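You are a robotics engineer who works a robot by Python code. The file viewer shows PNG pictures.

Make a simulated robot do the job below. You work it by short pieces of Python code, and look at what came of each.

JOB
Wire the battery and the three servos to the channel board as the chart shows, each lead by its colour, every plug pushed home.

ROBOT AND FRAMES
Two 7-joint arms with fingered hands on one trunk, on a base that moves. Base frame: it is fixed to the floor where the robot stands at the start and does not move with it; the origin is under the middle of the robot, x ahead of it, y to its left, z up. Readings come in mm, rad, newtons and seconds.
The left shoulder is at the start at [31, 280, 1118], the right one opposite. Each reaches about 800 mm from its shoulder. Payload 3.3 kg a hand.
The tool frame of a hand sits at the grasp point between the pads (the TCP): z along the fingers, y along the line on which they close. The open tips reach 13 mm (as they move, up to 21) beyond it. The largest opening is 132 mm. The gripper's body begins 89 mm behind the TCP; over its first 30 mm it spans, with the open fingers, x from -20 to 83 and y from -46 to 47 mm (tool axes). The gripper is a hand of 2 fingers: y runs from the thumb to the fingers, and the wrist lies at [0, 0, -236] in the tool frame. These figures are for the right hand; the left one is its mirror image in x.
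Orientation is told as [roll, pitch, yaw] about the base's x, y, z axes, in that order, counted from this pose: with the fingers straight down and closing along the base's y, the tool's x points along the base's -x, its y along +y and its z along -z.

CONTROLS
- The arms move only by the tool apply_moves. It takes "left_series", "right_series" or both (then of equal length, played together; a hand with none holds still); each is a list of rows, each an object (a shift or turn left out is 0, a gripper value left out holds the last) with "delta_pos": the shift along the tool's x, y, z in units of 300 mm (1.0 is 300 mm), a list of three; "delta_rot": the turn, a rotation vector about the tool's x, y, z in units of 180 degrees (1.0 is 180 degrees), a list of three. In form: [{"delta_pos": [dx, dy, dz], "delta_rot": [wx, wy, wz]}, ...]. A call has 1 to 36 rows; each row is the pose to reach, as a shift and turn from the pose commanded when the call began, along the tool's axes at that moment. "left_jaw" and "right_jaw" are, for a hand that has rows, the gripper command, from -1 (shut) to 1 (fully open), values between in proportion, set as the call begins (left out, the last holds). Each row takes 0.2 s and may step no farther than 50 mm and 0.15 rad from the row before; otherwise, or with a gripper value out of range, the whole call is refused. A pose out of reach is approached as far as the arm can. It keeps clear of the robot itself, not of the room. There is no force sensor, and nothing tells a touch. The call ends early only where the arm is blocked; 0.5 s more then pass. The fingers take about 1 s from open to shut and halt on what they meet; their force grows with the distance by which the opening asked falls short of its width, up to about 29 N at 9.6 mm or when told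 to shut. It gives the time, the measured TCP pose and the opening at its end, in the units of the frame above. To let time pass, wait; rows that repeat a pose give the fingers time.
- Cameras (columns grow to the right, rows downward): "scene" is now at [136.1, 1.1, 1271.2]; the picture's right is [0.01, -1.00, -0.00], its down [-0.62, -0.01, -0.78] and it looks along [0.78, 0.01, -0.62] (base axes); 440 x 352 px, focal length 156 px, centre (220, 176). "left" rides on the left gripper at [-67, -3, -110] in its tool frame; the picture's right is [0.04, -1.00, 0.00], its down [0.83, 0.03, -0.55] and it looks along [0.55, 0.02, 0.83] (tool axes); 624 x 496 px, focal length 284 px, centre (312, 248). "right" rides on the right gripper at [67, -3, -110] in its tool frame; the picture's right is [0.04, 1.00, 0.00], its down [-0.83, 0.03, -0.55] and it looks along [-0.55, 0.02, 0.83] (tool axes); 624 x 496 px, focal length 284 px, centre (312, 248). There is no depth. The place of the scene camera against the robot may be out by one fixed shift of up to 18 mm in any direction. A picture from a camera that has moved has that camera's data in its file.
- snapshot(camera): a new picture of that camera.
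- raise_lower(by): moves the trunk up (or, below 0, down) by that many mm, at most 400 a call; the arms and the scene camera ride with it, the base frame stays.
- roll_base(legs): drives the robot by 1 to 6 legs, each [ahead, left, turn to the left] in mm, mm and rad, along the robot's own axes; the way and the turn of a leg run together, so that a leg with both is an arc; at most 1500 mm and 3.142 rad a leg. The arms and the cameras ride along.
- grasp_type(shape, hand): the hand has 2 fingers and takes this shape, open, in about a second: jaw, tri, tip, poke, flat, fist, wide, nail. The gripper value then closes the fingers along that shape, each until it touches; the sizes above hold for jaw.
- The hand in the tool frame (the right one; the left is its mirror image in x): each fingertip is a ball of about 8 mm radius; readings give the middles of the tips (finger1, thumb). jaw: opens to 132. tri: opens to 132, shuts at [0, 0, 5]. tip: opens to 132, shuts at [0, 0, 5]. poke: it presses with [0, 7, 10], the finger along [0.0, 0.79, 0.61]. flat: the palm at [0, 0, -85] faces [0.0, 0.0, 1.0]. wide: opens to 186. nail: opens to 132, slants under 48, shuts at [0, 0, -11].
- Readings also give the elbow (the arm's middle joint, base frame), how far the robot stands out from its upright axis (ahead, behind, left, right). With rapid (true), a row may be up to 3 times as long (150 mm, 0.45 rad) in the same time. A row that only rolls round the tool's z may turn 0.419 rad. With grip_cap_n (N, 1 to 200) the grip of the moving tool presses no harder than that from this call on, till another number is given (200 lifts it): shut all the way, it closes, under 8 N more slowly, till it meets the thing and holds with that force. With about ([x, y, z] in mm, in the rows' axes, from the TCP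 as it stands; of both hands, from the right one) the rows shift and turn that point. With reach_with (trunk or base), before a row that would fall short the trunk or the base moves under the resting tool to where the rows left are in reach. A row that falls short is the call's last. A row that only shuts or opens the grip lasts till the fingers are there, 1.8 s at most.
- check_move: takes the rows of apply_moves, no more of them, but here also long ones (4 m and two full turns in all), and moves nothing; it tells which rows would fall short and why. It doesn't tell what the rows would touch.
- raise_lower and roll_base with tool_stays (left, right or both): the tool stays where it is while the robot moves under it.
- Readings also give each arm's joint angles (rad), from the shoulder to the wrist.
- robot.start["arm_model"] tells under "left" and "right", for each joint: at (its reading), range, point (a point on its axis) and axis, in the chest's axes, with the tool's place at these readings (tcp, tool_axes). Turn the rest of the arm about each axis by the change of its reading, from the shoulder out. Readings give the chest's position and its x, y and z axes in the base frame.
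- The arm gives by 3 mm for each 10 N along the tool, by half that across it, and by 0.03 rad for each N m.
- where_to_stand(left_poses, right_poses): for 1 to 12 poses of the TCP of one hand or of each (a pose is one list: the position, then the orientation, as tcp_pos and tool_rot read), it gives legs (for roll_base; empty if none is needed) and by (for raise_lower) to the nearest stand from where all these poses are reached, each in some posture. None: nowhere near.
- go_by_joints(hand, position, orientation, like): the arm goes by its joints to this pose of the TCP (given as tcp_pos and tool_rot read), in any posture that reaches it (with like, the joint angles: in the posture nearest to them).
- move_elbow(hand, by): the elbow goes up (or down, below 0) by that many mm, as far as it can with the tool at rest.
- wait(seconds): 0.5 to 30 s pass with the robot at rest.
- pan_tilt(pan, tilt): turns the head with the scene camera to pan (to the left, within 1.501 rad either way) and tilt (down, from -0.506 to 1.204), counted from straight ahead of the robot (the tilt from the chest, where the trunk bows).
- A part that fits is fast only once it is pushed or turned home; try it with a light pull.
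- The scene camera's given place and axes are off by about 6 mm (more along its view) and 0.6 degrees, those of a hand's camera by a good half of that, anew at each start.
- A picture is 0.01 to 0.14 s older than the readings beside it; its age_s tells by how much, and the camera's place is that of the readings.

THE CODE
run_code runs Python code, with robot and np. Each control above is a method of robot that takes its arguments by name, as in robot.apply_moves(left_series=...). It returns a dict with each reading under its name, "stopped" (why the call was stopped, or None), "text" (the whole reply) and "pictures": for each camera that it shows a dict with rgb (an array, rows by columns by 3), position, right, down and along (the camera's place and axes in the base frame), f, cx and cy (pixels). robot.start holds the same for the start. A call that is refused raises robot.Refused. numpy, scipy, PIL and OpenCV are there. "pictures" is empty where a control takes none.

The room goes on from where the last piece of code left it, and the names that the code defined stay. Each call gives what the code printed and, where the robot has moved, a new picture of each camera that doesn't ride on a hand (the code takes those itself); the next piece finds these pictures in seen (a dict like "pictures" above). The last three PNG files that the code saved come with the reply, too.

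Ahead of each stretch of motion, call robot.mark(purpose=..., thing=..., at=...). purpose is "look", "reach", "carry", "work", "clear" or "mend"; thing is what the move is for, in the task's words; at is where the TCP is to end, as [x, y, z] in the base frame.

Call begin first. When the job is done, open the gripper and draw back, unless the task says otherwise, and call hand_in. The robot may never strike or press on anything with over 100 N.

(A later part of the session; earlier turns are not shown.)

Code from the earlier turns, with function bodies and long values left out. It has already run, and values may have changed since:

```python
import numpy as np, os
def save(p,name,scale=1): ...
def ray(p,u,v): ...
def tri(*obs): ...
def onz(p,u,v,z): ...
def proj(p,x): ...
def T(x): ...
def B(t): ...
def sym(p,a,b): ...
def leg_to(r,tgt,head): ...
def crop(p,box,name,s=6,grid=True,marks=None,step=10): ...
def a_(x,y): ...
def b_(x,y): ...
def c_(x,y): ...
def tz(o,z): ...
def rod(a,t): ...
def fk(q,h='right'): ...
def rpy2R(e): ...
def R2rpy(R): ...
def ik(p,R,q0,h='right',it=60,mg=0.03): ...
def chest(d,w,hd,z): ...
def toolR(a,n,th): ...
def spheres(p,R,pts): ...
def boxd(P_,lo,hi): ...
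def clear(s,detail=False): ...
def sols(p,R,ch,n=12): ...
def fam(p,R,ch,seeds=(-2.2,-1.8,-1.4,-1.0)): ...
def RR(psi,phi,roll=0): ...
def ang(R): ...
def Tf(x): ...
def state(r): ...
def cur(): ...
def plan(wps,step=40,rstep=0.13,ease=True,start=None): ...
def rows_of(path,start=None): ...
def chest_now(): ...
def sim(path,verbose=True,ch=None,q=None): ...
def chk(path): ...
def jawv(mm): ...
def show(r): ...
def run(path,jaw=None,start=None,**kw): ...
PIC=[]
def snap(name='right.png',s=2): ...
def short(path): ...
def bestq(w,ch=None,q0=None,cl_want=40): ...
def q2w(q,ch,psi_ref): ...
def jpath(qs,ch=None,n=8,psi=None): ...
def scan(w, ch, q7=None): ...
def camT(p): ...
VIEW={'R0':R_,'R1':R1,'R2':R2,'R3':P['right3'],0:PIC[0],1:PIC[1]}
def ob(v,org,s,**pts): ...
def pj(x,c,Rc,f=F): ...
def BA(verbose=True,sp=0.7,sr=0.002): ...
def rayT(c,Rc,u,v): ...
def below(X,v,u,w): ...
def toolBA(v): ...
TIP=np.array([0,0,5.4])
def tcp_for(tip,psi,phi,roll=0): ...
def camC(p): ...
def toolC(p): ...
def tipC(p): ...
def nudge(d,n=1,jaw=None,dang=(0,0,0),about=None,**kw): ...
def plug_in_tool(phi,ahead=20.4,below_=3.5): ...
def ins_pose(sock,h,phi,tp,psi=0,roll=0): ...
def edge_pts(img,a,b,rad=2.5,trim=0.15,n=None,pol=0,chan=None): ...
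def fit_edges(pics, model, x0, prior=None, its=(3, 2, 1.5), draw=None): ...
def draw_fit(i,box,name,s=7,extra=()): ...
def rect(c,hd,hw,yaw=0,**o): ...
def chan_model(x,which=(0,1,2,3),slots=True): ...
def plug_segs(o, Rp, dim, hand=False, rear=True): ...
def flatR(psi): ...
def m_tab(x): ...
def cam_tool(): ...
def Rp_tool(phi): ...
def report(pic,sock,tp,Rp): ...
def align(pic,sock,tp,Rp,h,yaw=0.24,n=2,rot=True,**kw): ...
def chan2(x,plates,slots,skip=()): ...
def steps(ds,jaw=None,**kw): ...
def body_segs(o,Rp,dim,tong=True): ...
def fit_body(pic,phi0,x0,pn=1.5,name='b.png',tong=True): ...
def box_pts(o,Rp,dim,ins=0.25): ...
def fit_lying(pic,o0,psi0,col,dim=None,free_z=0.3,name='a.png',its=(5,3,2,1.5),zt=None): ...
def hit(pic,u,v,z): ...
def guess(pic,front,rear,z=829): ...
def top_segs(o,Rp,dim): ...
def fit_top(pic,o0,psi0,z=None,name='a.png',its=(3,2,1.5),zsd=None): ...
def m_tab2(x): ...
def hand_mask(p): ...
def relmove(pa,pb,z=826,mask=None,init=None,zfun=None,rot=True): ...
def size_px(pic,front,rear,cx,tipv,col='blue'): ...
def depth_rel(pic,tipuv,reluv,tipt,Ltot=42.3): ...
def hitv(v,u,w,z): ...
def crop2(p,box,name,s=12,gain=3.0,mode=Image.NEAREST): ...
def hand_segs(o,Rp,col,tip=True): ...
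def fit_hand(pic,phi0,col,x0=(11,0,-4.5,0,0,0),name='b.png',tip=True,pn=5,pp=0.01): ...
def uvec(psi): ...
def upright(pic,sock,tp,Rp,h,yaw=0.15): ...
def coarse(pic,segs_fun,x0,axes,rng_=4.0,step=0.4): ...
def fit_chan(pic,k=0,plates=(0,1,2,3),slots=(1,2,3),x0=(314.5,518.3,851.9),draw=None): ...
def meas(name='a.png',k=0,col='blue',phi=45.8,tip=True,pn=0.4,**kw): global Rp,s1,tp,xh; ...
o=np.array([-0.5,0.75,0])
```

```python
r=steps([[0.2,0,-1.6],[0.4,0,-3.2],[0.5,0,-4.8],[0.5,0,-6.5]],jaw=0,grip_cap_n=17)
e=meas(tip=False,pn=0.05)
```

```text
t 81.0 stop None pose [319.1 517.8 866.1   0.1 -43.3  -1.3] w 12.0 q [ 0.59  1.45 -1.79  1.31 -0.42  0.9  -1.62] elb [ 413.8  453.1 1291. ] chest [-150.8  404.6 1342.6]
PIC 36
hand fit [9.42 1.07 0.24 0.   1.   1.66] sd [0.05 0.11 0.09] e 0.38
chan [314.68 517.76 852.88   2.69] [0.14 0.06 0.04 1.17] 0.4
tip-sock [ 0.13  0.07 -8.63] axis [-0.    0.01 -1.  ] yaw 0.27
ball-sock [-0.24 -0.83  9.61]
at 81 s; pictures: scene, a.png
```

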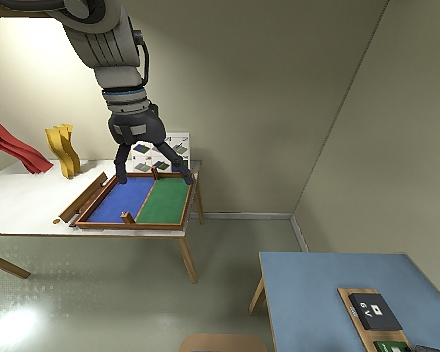

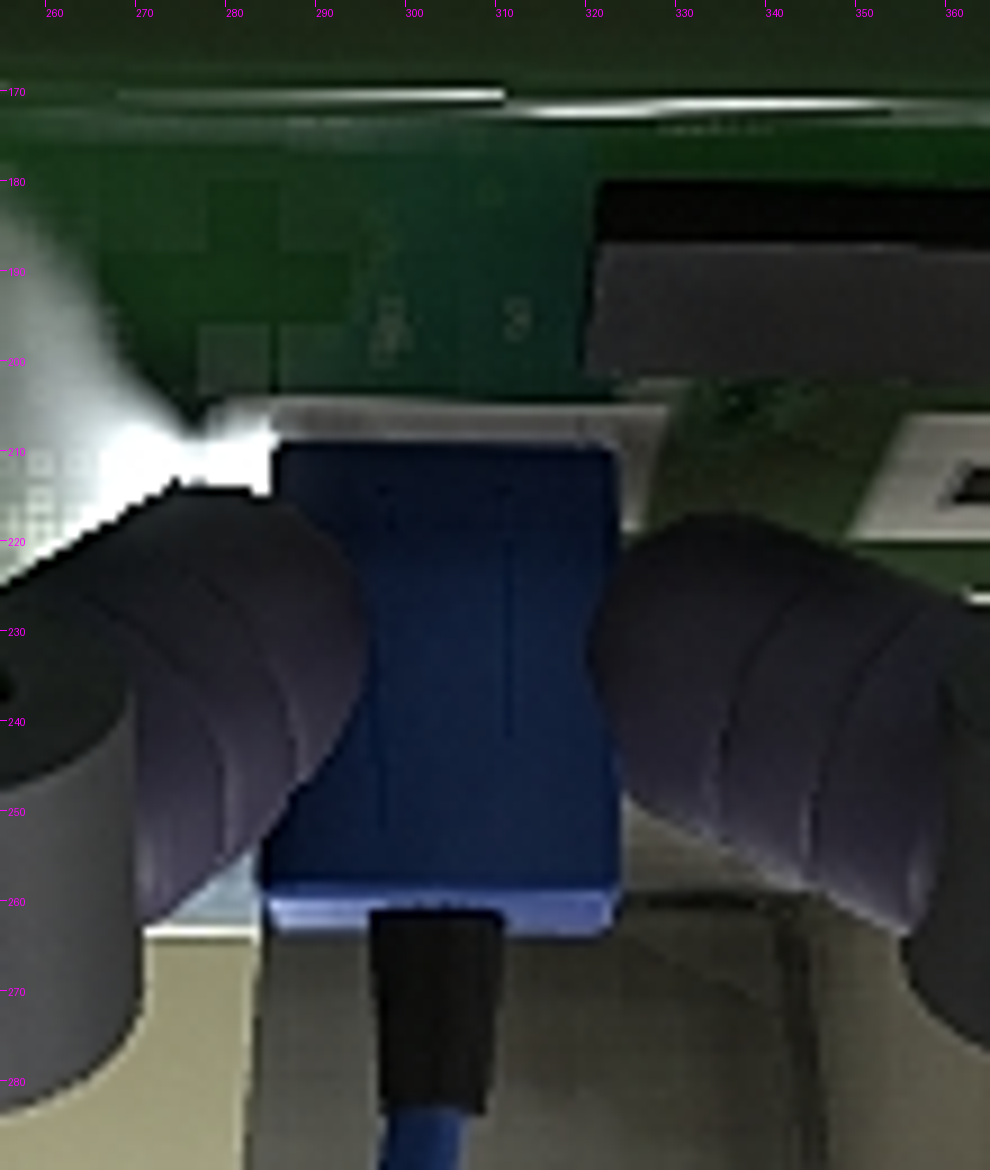

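```python
r=steps([[0,0,-1.5]])
e=meas(tip=False,pn=0.05,name='b.png')
r=steps([[0,0,3],[0,0,6],[0,0,8.0]])
e=meas(tip=False,pn=0.05)
```

```text
t 81.4 stop None pose [319.  518.  865.8   0.3 -43.4  -1.3] w 12.0 q [ 0.58  1.45 -1.79  1.31 -0.42  0.9  -1.62] elb [ 415.1  455.2 1289.6] chest [-151.2  404.4 1342.7]
PIC 37
hand fit [11.33  0.37  0.23 -0.    1.    0.14] sd [0.06 0.19 0.05] e 0.64
chan [315.05 517.61 851.2    3.77] [0.14 0.05 0.04 1.19] 0.37
tip-sock [  0.36  -0.78 -10.68] axis [-0.   -0.02 -1.  ] yaw 0.18
ball-sock [-0.02 -0.76  9.45]
t 82.5 stop None pose [319.  517.5 866.8   0.3 -42.9  -1.5] w 11.2 q [ 0.59  1.47 -1.79  1.34 -0.43  0.87 -1.61] elb [ 417.3  451.1 1294.4] chest [-147.9  404.9 1342.9]
PIC 38
hand fit [10.82  1.63  0.21 -0.    1.    2.42] sd [0.04 0.17 0.06] e 0.56
chan [314.76 517.74 851.77   0.56] [0.13 0.05 0.04 1.08] 0.38
tip-sock [-0.06  0.44 -8.6 ] axis [ 0.    0.02 -1.  ] yaw 0.25
ball-sock [-0.51 -1.07 11.06]
at 82 s; pictures: scene, b.png, a.png
```

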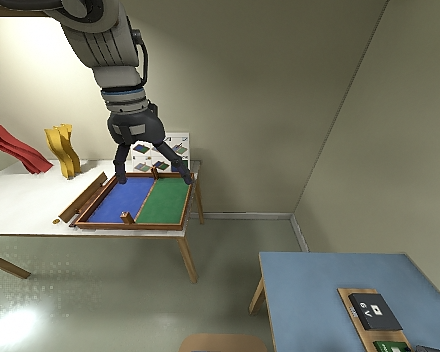

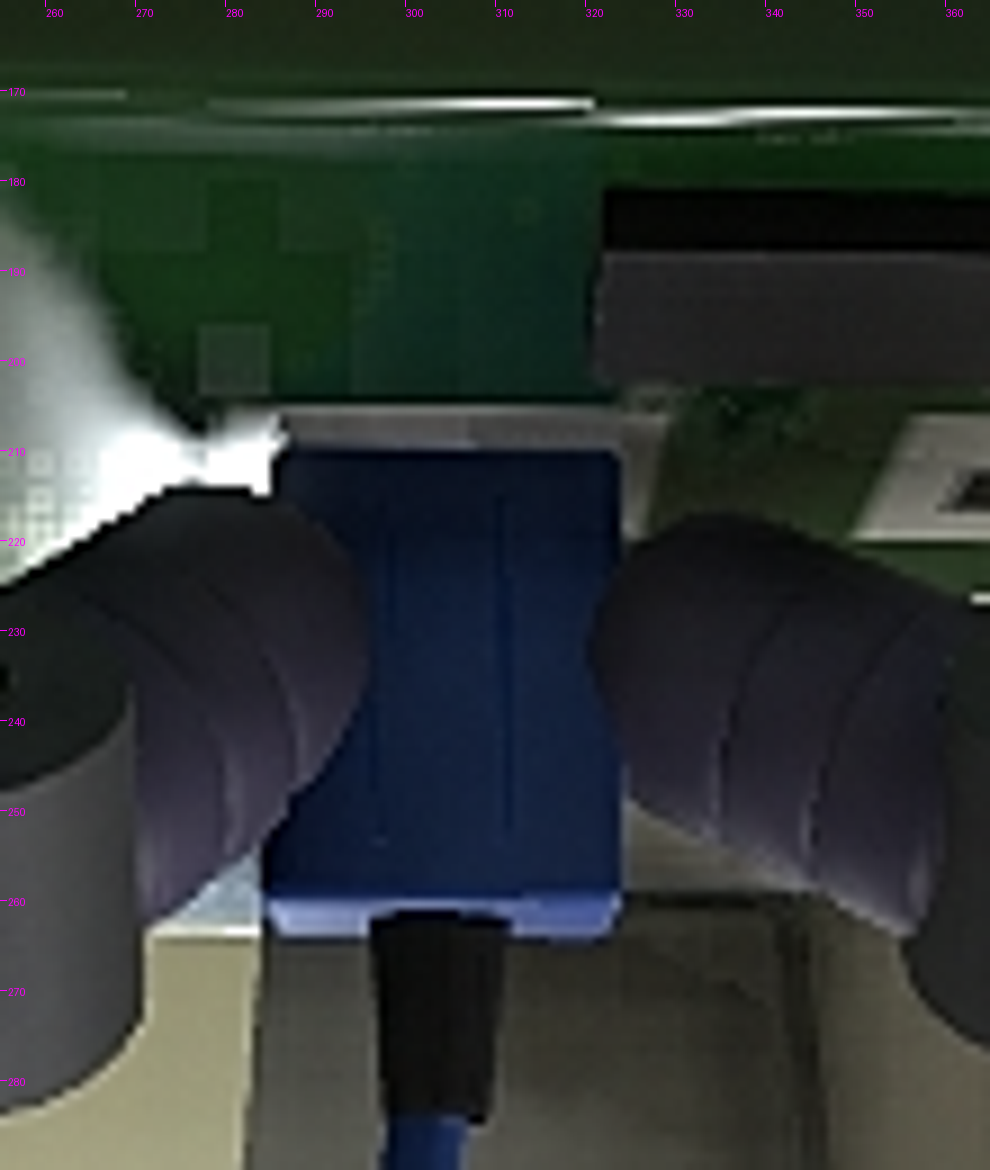

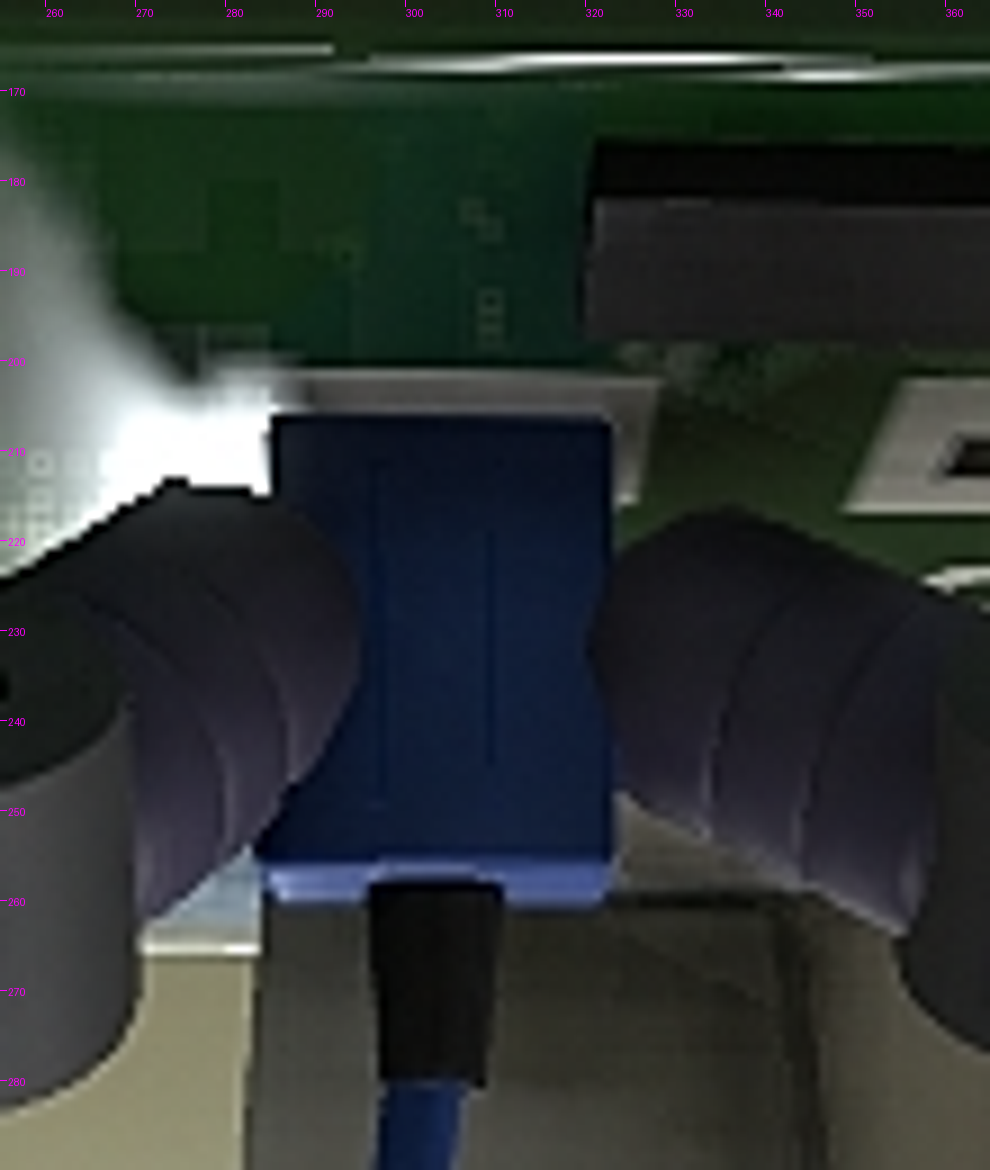

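```python
robot.mark(purpose='clear',thing='blue lead',at=list(B([365,518,895])))
r=steps([[0,0,-0.8]],jaw=30)
st=toolC(PIC[-1])
p=plan([[362,515,888,0,-41,0],[405,470,940,-35,-5,0],[428,330,915,-90,42,0]],start=st);print(len(p),short(p),'|',short(plan([[362,515,888,0,-41,0],[405,470,940,-35,-5,0],[428,330,915,-90,42,0],[424,295,832,-90,46,0]])));sim(p)
p1=p[:2];r=run(p1,start=st);pc=snap()
```

```text
t 83.6 stop None pose [318.9 516.8 867.7   0.3 -43.   -1.6] w 31.0 q [ 0.59  1.47 -1.79  1.34 -0.44  0.88 -1.62] elb [ 414.8  453.3 1292.9] chest [-147.5  404.7 1341.9]
19 every row is in reach | every row is in reach
0 [353. 516. 883.   0. -42.  -0.] [ 0.63  1.49 -1.8   1.25 -0.51  0.95 -1.7 ] err 0.0 elb [ 420.  449. 1297.] board (34, 18)
3 [391. 499. 923. -12. -26.   0.] [ 0.7   1.83 -1.79  1.65 -0.44  0.59 -1.46] err 0.0 elb [ 421.  389. 1374.] wall (57, 11)
6 [401. 480. 938. -28. -12.   0.] [ 0.73  2.01 -1.78  1.96 -0.45  0.17 -1.17] err 0.0 elb [ 409.  355. 1411.] wall (91, 16)
9 [411. 454. 940. -44.   3.   0.] [ 0.71  2.01 -1.72  2.13 -0.62 -0.17 -0.78] err 0.0 elb [ 409.  357. 1414.] board (101, 17)
12 [420. 418. 938. -60.  17.   0.] [ 0.66  1.89 -1.61  2.14 -0.93 -0.32 -0.31] err 0.0 elb [ 419.  385. 1391.] board (96, 17)
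15 [426. 373. 929. -76.  31.   0.] [ 0.62  1.72 -1.58  1.97 -1.18 -0.22  0.02] err 0.0 elb [ 425.  416. 1354.] board (82, 17)
18 [428. 330. 915. -90.  42.   0.] [ 0.57  1.57 -1.63  1.68 -1.24 -0.03  0.11] err 0.0 elb [ 424.  438. 1317.] board (64, 17)
t 84.5 stop None pose [378.6 511.9 903.6  -2.3 -36.9   0.2] w 31.0 q [ 0.66  1.62 -1.77  1.34 -0.55  0.88 -1.7 ] elb [ 421.4  429.6 1327.4] chest [-148.7  404.  1341.6]
PIC 39
at 84 s; pictures: scene, right.png
```

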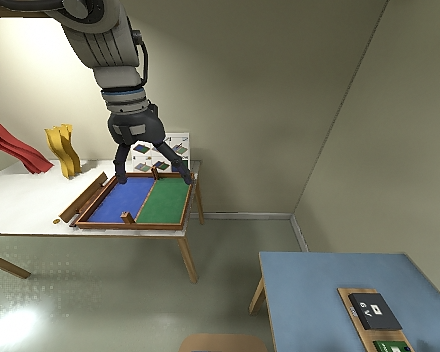

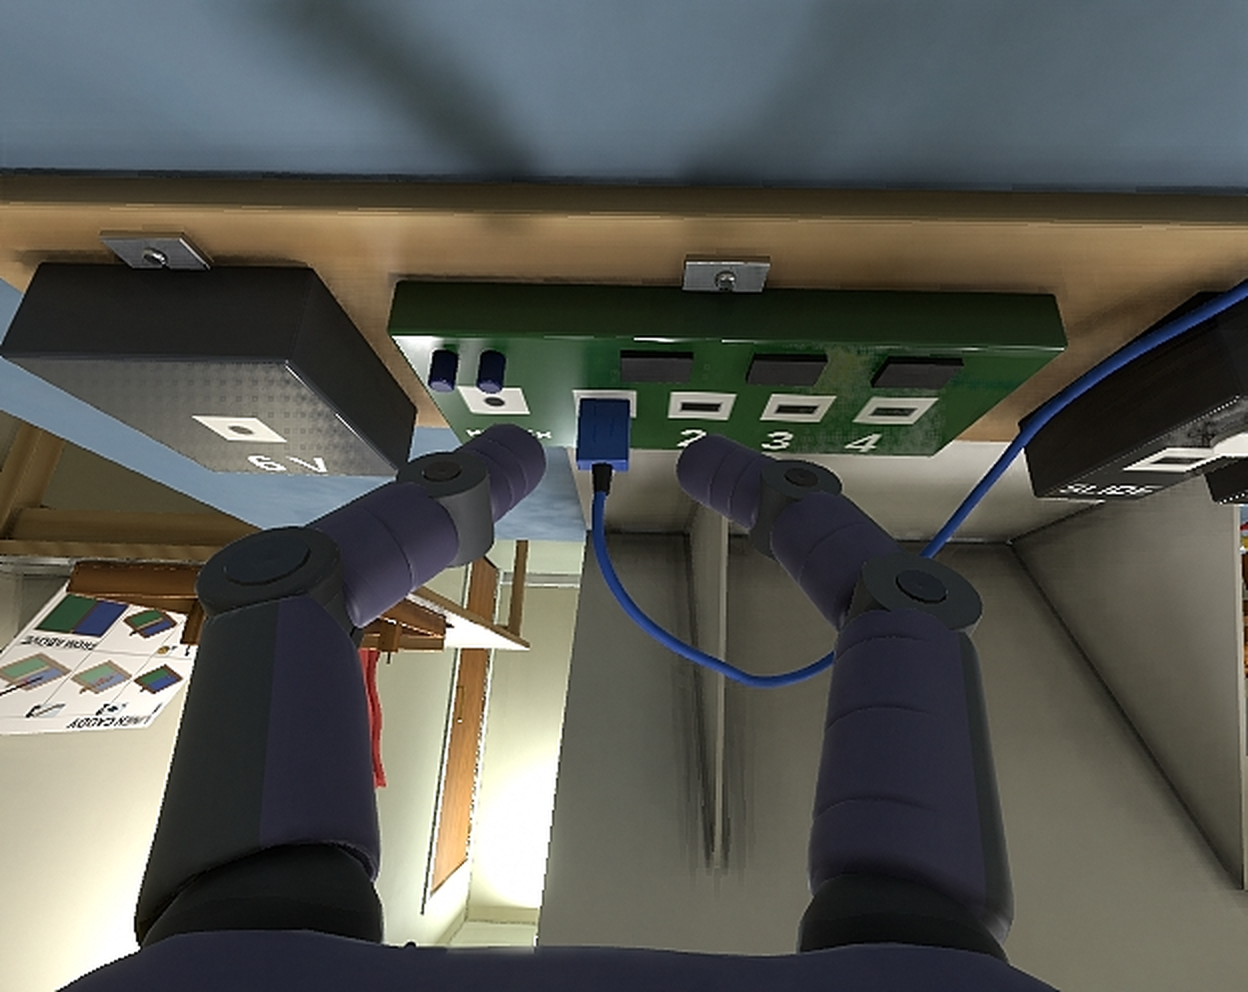

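```python
robot.mark(purpose='reach',thing='blue lead',at=list(B([424,295,832])))
st=toolC(PIC[-1])
p=plan([[412,470,940,-35,-5,0],[435,335,915,-90,42,0]],start=st);print(len(p),short(p))
r=run(p,start=st,jaw=26);pc=snap();print(tipC(pc))
```

```text
17 every row is in reach
t 88.4 stop None pose [434.6 332.4 916.2 -90.4  42.3   0.1] w 25.7 q [ 0.52  1.58 -1.58  1.64 -1.25 -0.01  0.07] elb [ 420.7  438.  1320.9] chest [-147.7  403.9 1342.5]
PIC 40
[434.98 329.72 911.4 ]
at 88 s; pictures: scene, right.png
```

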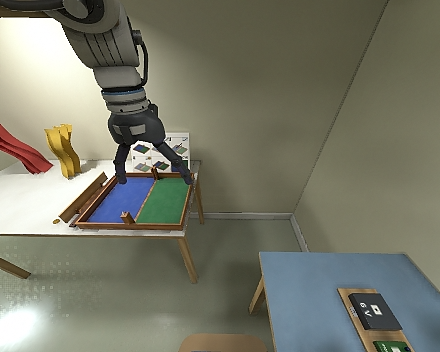

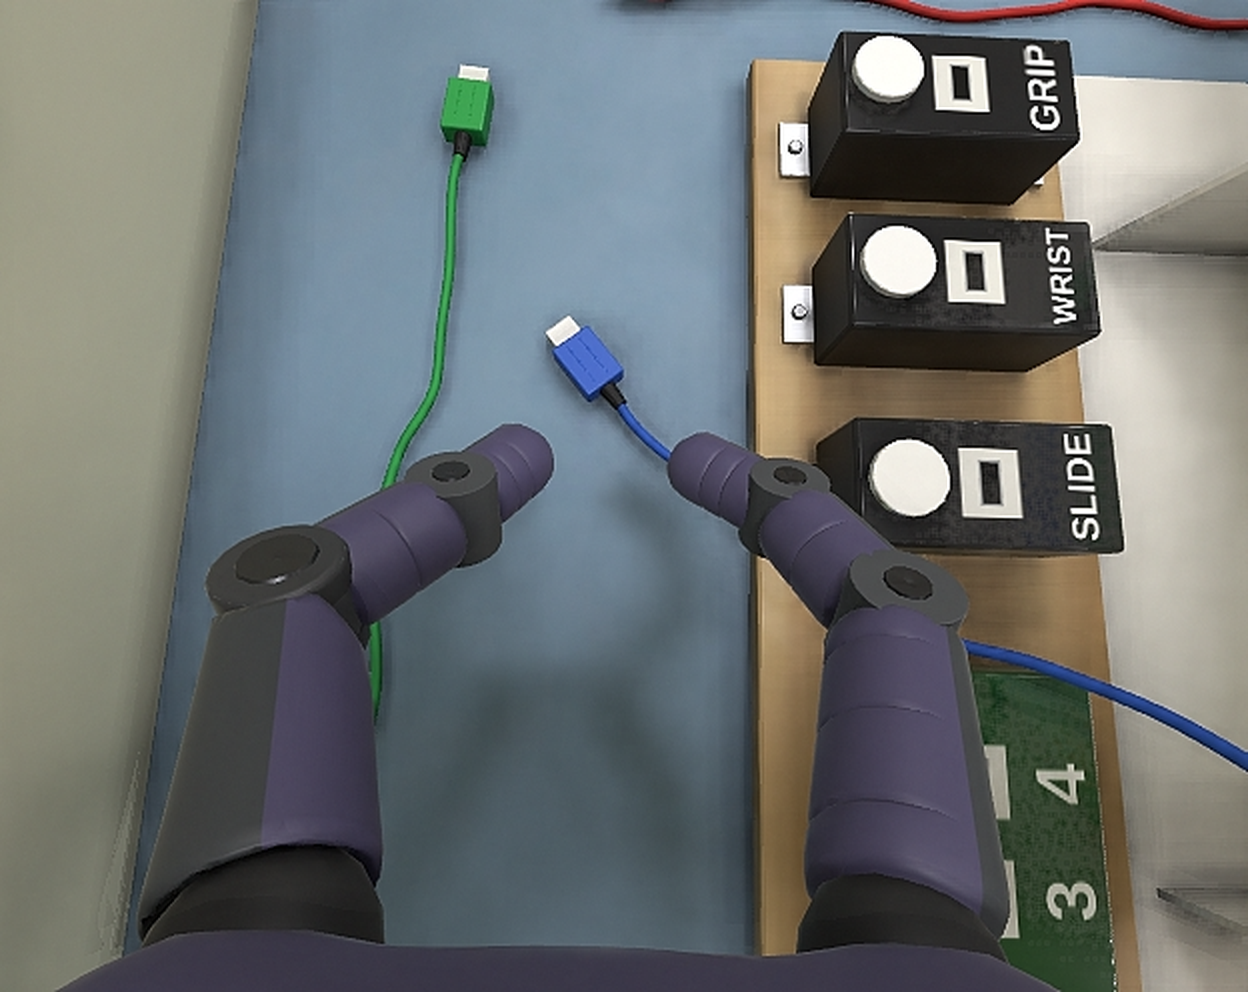

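```python
pc=PIC[-1]
o0,ps=guess(pc,(570/2,339/2),(604/2,384/2),829.3);xl=fit_top(pc,o0,ps,its=(4,2,1.5))
o0,ps=guess(pc,(470/2,82/2),(462/2,130/2),829.3);xg=fit_top(pc,o0,ps,name=None)
VIEW[40]=pc
ob(40,(0,0),2,sG=(961,83),sW=(975,272),sS=(990,483),hG=(888,66),hW=(898,259),hS=(910,477),c4=(752,60),scG=(796,147),scW=(800,311))
ob('R2',(220,100),8,sG=(484,370),sW=(750,381),sS=(1014,392),hG=(484,477),hW=(746,490),hS=(1005,502),c4=(349,549))
VIEW[39]=PIC[39];ob(39,(0,0),2,s2=(703,407),s3=(800,409),s4=(899,410),sP=(493,401),sB=(240,429),batRR=(287,362),scr=(727,282),bscr=(155,259),sS=(1185,458))
VIEW[11]=PIC[11];ob(11,(235,120),14,sB=(476,470));ob(11,(0,0),2,bscr=(419,160),c2=(577,464),batRR=(499,67),sP=(755,36))
BA(sp=0.8,sr=0.002)
crop(pc,(390,0,580,290),'b.png',5)
```

```text
top [453.85 262.13 824.5  -50.  ] sd [0.07 0.07 0.37] e 0.22
top [500.99 148.85 824.5  -95.28] sd [0.09 0.08 0.44] e 0.33
cam [-0.63  3.6   1.4   8.1   2.24 -3.21] sd [0.43 0.32 0.51 1.44 1.9  1.65] rms 0.2301282935792498 tips [ 0.39  0.27 -0.25 -0.79  0.08  0.66 -0.28 -0.66]
groups ['b'] [[ 0.96 -0.07  0.59]]
 view 0 [ 0.03  0.17 -0.5   0.24 -0.89  0.72]
 view 1 [-0.33  0.26  0.03 -0.08  0.21  0.39]
 view 2 [ 0.38 -0.56  0.12 -0.11  0.14 -0.03]
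 view 6 [ 0.82 -0.76  0.63  0.01 -0.38  1.37]
 view 39 [-0.23  1.1  -0.03  1.05 -0.41 -3.66]
 view 40 [-0.34  0.06 -0.21  0.27  0.11 -0.3 ]
 view 11 [-0.26 -0.08 -0.27 -0.09  0.97  0.5 ]
 view R2 [ 0.15 -0.01  0.19 -0.2  -0.58  0.14]
 view R3 [-0.13 -0.09  0.06 -0.29  0.53 -0.55]
  bFL [461.55 734.71 829.5 ] [0.47 0.51 1.06]
  bFR [479.07 733.37 828.82] [0.5  0.53 1.21]
  bRL [459.42 711.69 829.18] [0.46 0.46 1.09]
  bRR [476.8  710.03 830.03] [0.49 0.47 1.26]
  batFL [270.32 688.85 863.64] [0.75 0.59 1.31]
  batFLb [269.63 688.17 832.31] [0.63 0.56 0.99]
  batRR [357.62 605.29 865.26] [0.43 0.41 0.65]
  bk1 [369.76 658.14 833.36] [0.67 0.47 1.09]
  bk2 [370.62 634.79 834.09] [0.67 0.55 1.1 ]
  bscr [365.   646.78 836.86] [0.46 0.41 0.73]
  c2 [249.52 710.43 829.97] [0.56 0.5  0.85]
  c3 [377.61 710.75 831.41] [0.49 0.44 0.85]
  c4 [380.9  132.96 828.82] [0.92 1.3  1.52]
  cap1 [342.23 566.9  862.43] [0.51 0.43 0.66]
  cap2 [342.25 551.98 862.57] [0.52 0.43 0.66]
  hG [344.57 178.26 871.64] [0.89 1.09 1.22]
  hS [344.03 322.38 872.22] [0.84 0.65 1.39]
  hW [344.48 250.47 872.06] [0.86 0.88 1.29]
  rel [467.02 700.63 825.97] [0.47 0.46 1.49]
  s1 [314.72 518.02 852.07] [0.61 0.46 0.69]
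  s2 [314.8  484.12 851.97] [0.65 0.49 0.68]
  s3 [314.77 449.54 851.67] [0.69 0.56 0.7 ]
  s4 [314.85 415.8  851.48] [0.88 0.72 0.77]
  sB [314.14 647.16 865.96] [0.5  0.47 0.72]
  sG [316.44 178.84 867.04] [0.93 1.04 1.2 ]
  sP [314.47 558.07 852.04] [0.51 0.42 0.68]
  sS [315.9  322.29 866.95] [0.72 0.66 0.8 ]
  sW [316.06 250.77 866.99] [0.9  0.83 1.22]
  scr [360.48 482.54 836.66] [0.58 0.5  0.72]
  tBL [595.9  840.63 820.77] [2.16 2.27 2.43]
  tFL [ -1.45 839.5  817.01] [1.01 0.91 1.53]
  tL [465.1  743.35 827.59] [0.47 0.53 1.07]
  tR [477.34 742.49 826.97] [0.5  0.54 1.11]
  big (39, 'sP') [1.09 0.14]
at 88 s; pictures: a.png, b.png
```

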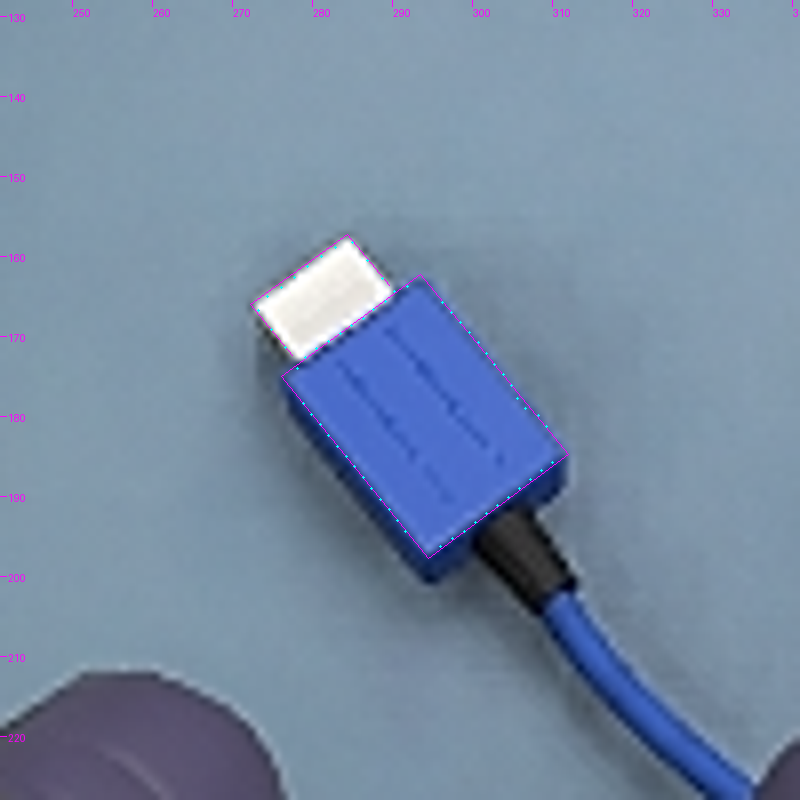

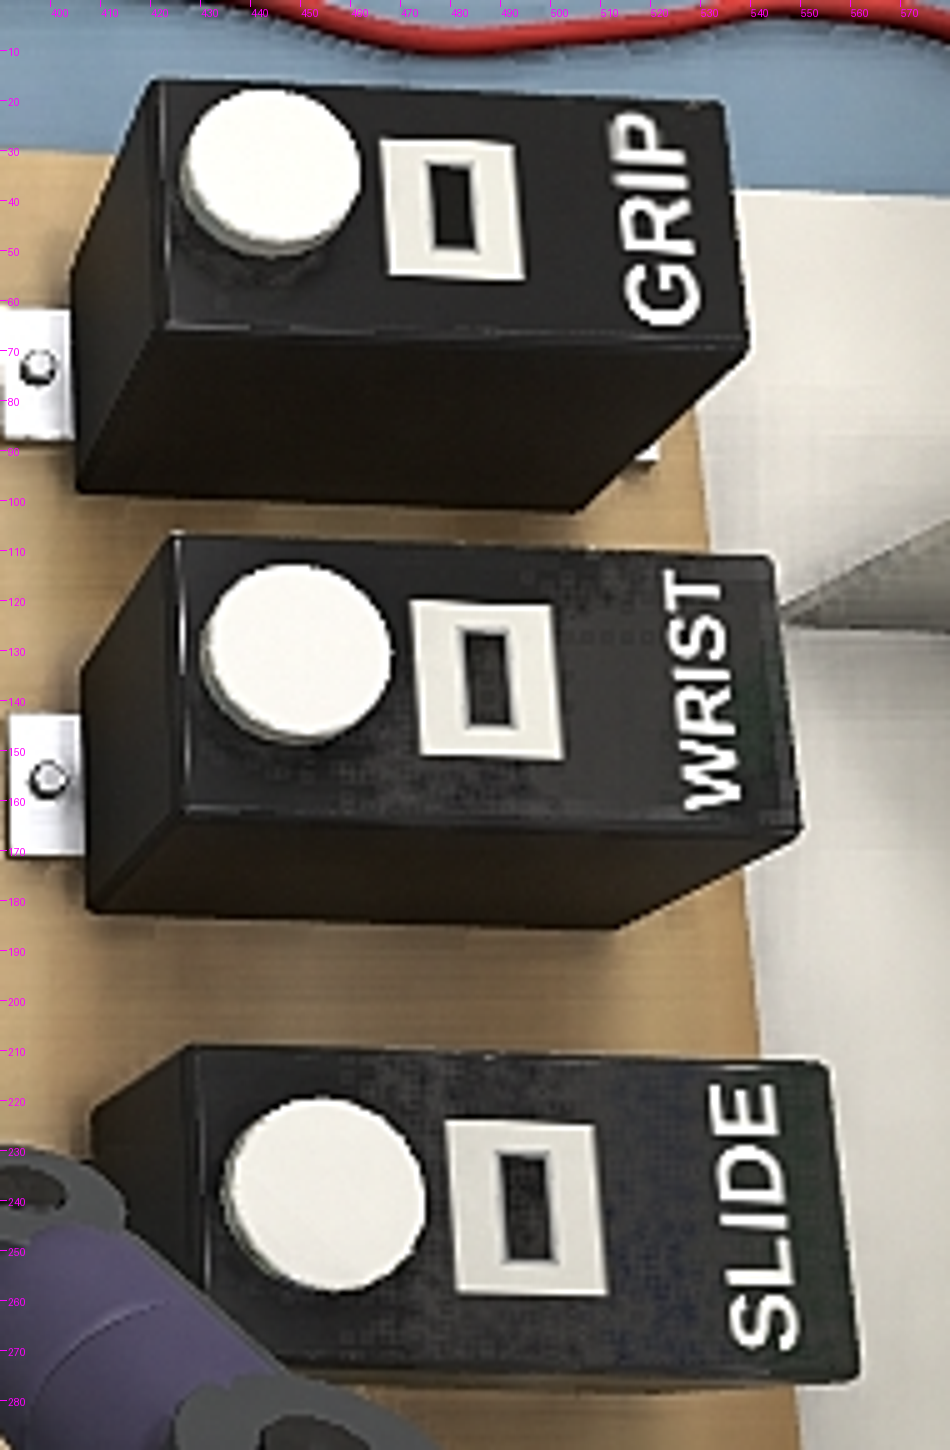

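```python
for n,q in dict(Wr=(425,107),Wl=(427,162),Sr=(428,209),Gr=(420,16.5),Gl=(423,65.5),Sfl=(561,275),Sfr=(555,212.5)).items(): print(n,hitv(40,*q,866.7))
SK={'GRIP':np.array([316.4,178.9,867.0]),'WRIST':np.array([316.1,250.7,867.0]),'SLIDE':np.array([315.8,322.3,867.0])}
PHI=46
def hover_pose(xl,h=14,back=12.3,phi=PHI):
    c=xl[:3]-flatR(xl[3])[:,0]*back;return tcp_for([c[0],c[1],829.3+h],xl[3],phi)
st=toolC(PIC[-1]);tg=hover_pose(xl)
p=plan([[444,288,880,-58,45],tg],start=st,step=30);print(len(p),short(p));sim(p)
r=run(p,start=st);pc=snap();print(tipC(pc),r['right_fingertips'])
xl2=fit_top(pc,xl[:3],xl[3],its=(8,4,2,1.5))
```

```text
Wr [357.34 231.23 866.7 ]
Wl [357.23 270.76 866.7 ]
Sr [357.6  302.64 866.7 ]
Gr [358.77 160.34 866.7 ]
Gl [357.77 199.68 866.7 ]
Sfl [275.6  342.05 866.7 ]
Sfr [275.29 301.94 866.7 ]
7 every row is in reach
0 [438. 325. 914. -84.  43.   0.] [ 0.51  1.56 -1.59  1.7  -1.25 -0.11  0.06] err 0.0 elb [ 423.  438. 1315.] board (64, 17)
3 [444. 298. 892. -65.  44.   0.] [ 0.42  1.49 -1.68  1.82 -1.15 -0.45  0.  ] err 0.0 elb [ 420.  442. 1294.] board (42, 17)
6 [443. 275. 847. -50.  46.   0.] [ 0.3   1.3  -1.78  1.75 -1.02 -0.72 -0.06] err 0.0 elb [ 405.  448. 1241.] board (7, 17)
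t 90.4 stop None pose [444.  272.5 847.2 -50.2  46.   -0.1] w 25.7 q [ 0.33  1.3  -1.84  1.75 -0.99 -0.71 -0.06] elb [ 402.1  454.7 1244.3] chest [-147.7  404.6 1344. ]
PIC 41
[444.75 270.1  843.02] [[0.2, 20.9, 4.7], [0.2, -22.6, 5.5]]
top [453.59 261.14 824.5  -50.39] sd [0.05 0.04 0.25] e 0.45
at 90 s; pictures: scene, right.png, a.png
```

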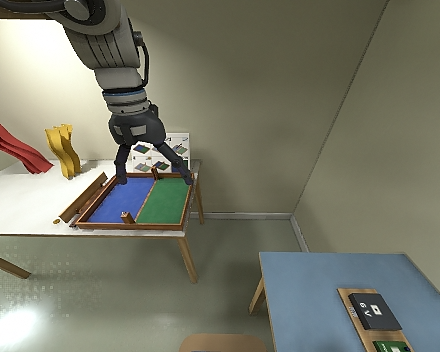

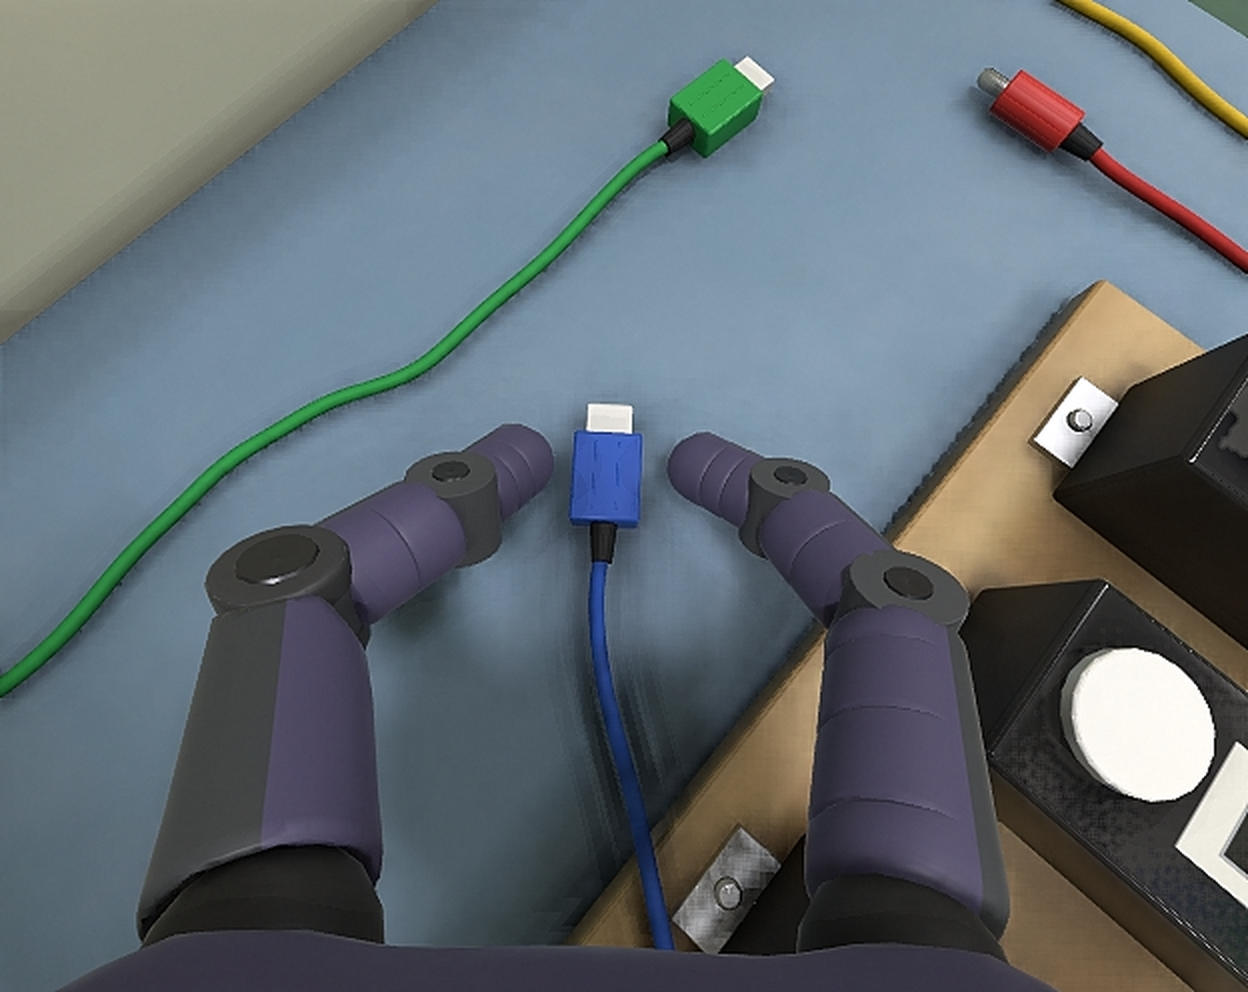

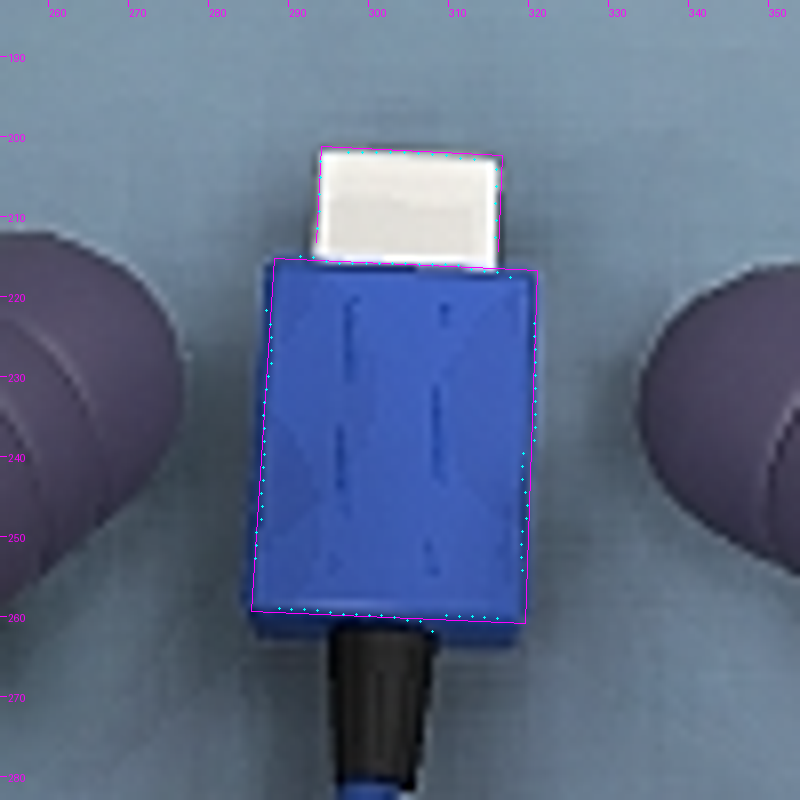

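```python
def pick_delta(pic,xl,col,back=12.3,press=2.2):
    w=toolC(pic);R=RR(*w[3:]);phi=w[4];R0p=Rp_tool(phi)
    o=R0p.T@(R.T@(xl[:3]-w[:3])-TIP)
    _,_,x=fit_hand(pic,phi,col,x0=np.r_[o,0,0,0],pn=2.0,name=None);print('by pose',o)
    Rw=R@R0p;n=0.5*(x[2]+o[2]);k=(n-x[2])
    return Rw@np.array([x[0]-back-0.2*k,x[1],n+4.4-press])
def do_pick(d,lift=(0,0,22),cap=18,cap2=13):
    r=steps([d*[1,1,0.45],d*[1,1,0.8],d])
    r=steps([[0,0,0],[0,0,0.4],[0,0,0.4]],jaw=0,grip_cap_n=cap)
    if r['right_width']>17.5: r=steps([[0,0,0.8],[0,0,0.8]])
    return r
fit_hand(PIC[19],45.4,'blue',x0=[11,-4,-19,0,0,0],name=None)
d=pick_delta(PIC[-1],xl2,'blue');print(d)
robot.mark(purpose='reach',thing='blue lead',at=list(B(toolC(PIC[-1])[:3]+d)))
r=do_pick(d)
robot.mark(purpose='carry',thing='blue lead',at=list(B([381,354,866])))
r=steps([[0,0,8],[0,2,25]],grip_cap_n=13)
pc=snap(None);tp,Rp,xh=fit_hand(pc,46,'blue');print(r['right_fingertips'])
```

```text
hand fit [ 13.    -4.21 -19.81  -0.     0.    -0.05] sd [0.07 0.07 0.25] e 0.25
hand fit [ 12.51   1.16 -18.73  -0.     0.    -0.51] sd [0.08 0.07 0.26] e 0.28
by pose [ 12.55   0.99 -18.52]
[  1.03   0.61 -16.42]
t 91.4 stop None pose [444.5 275.6 833.9 -50.2  46.2   0. ] w 26.1 q [ 0.32  1.25 -1.84  1.68 -0.96 -0.69 -0.08] elb [ 398.5  453.4 1230.8] chest [-150.   404.5 1343.8]
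t 92.5 stop None pose [444.6 275.2 833.7 -49.9  46.5   0.5] w 14.3 q [ 0.32  1.25 -1.84  1.67 -0.96 -0.7  -0.08] elb [ 398.5  453.4 1230.8] chest [-149.8  404.6 1343.7]
t 94.0 stop None pose [448.2 276.7 856.6 -50.2  46.1  -0.1] w 13.2 q [ 0.34  1.33 -1.83  1.77 -1.   -0.71 -0.07] elb [ 407.7  448.9 1251.3] chest [-149.2  404.2 1343.7]
PIC 42
hand fit [13.18  1.14 -5.32  0.    0.    1.65] sd [0.08 0.05 0.29] e 0.41
[[0.0, 13.7, 4.7], [-0.5, -16.0, 5.0]]
at 94 s; pictures: scene, b.png
```

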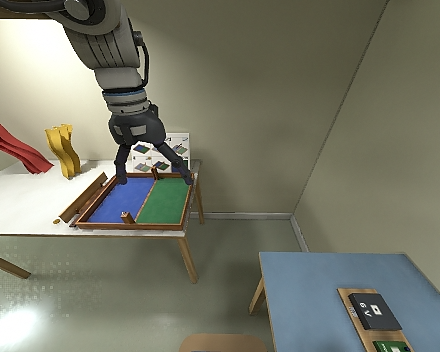

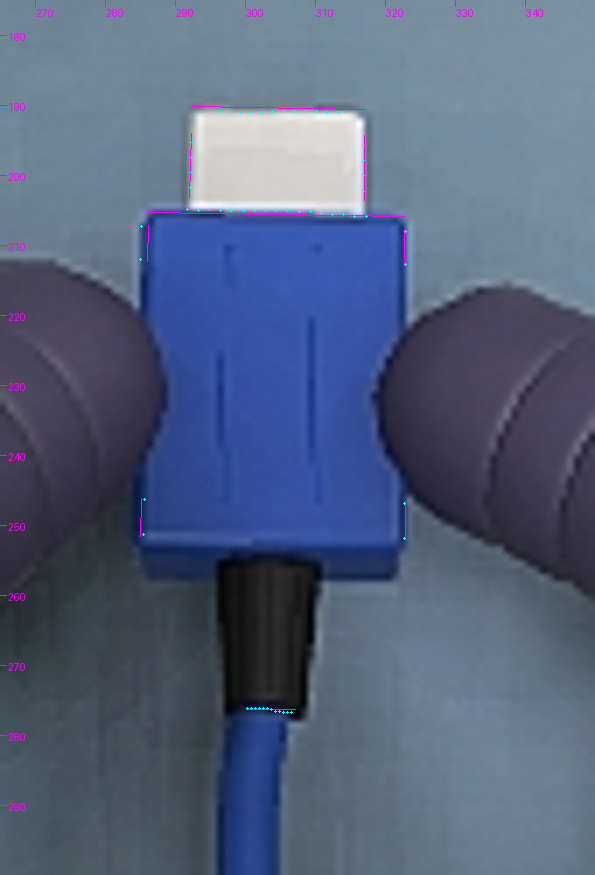

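```python
EB=np.array([357.5,342.3,860.5]);PS=36
st=toolC(PIC[-1]);tg=tcp_for(EB+22*uvec(PS),PS,46-90)
p=plan([[432,305,890,-20,15],[400,345,885,20,-30],tg],start=st);print(len(p),short(p));sim(p)
r=run(p,start=st);pc=snap();print(tipC(pc),r['right_fingertips'])
tp,Rp,xh=fit_hand(pc,46,'blue',x0=xh,name=None)
cam=camC(pc);marks=[pj(X,*cam) for X in ([357.5,342.3,866.7],[357.5,342.3,831],[357.5,302.6,866.7],[357.5,302.6,831],[275.6,342.1,866.7],[275.6,342.1,831],[365.5,322.3,836.7])];print(np.array(marks))
crop(pc,(215,150,405,300),'a.png',7,marks=marks)
```

```text
18 every row is in reach
0 [443. 281. 864. -45.  41.   0.] [ 0.32  1.43 -1.85  1.9  -0.84 -0.81 -0.22] err 0.001 elb [ 415.  438. 1276.] board (18, 17)
3 [437. 295. 885. -30.  26.   0.] [ 0.16  1.68 -2.02  2.06  0.08 -0.77 -1.08] err 0.001 elb [ 423.  411. 1349.] board (46, 17)
6 [429. 309. 890. -16.  10.   0.] [ 0.08  1.75 -2.12  1.97  0.46 -0.35 -1.48] err 0.0 elb [ 422.  407. 1371.] board (62, 17)
9 [420. 324. 889.  -2.  -6.   0.] [ 0.07  1.77 -2.07  1.77  0.42  0.12 -1.63] err 0.0 elb [ 422.  409. 1374.] board (71, 17)
12 [408. 338. 887.  12. -22.   0.] [ 0.06  1.72 -1.89  1.55  0.16  0.55 -1.82] err 0.0 elb [ 423.  414. 1359.] wall (55, 11)
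15 [390. 351. 877.  28. -37.   0.] [ 0.08  1.55 -1.54  1.29 -0.55  0.8  -2.31] err 0.001 elb [ 421.  428. 1311.] wall (34, 11)
17 [378. 357. 864.  36. -44.   0.] [ 0.28  1.35 -1.55  1.01 -1.04  0.8  -2.71] err 0.0 elb [ 408.  450. 1255.] board (18, 18)
t 98.9 stop None pose [380.  360.1 866.4  36.1 -44.3   0. ] w 13.0 q [ 0.28  1.35 -1.55  1.01 -1.05  0.81 -2.72] elb [ 403.6  453.7 1254. ] chest [-148.6  404.4 1343.7]
PIC 43
[374.94 357.4  860.93] [[0.0, 13.7, 4.7], [-0.5, -16.0, 5.0]]
hand fit [13.17  0.73 -3.4  -0.    0.    1.82] sd [0.07 0.05 0.22] e 0.35
[[308.74 253.84]
 [311.3  191.96]
 [359.71 263.23]
 [359.84 208.84]
 [244.53 267.76]
 [248.53 223.03]
 [346.57 206.49]]
at 99 s; pictures: scene, right.png, a.png
```

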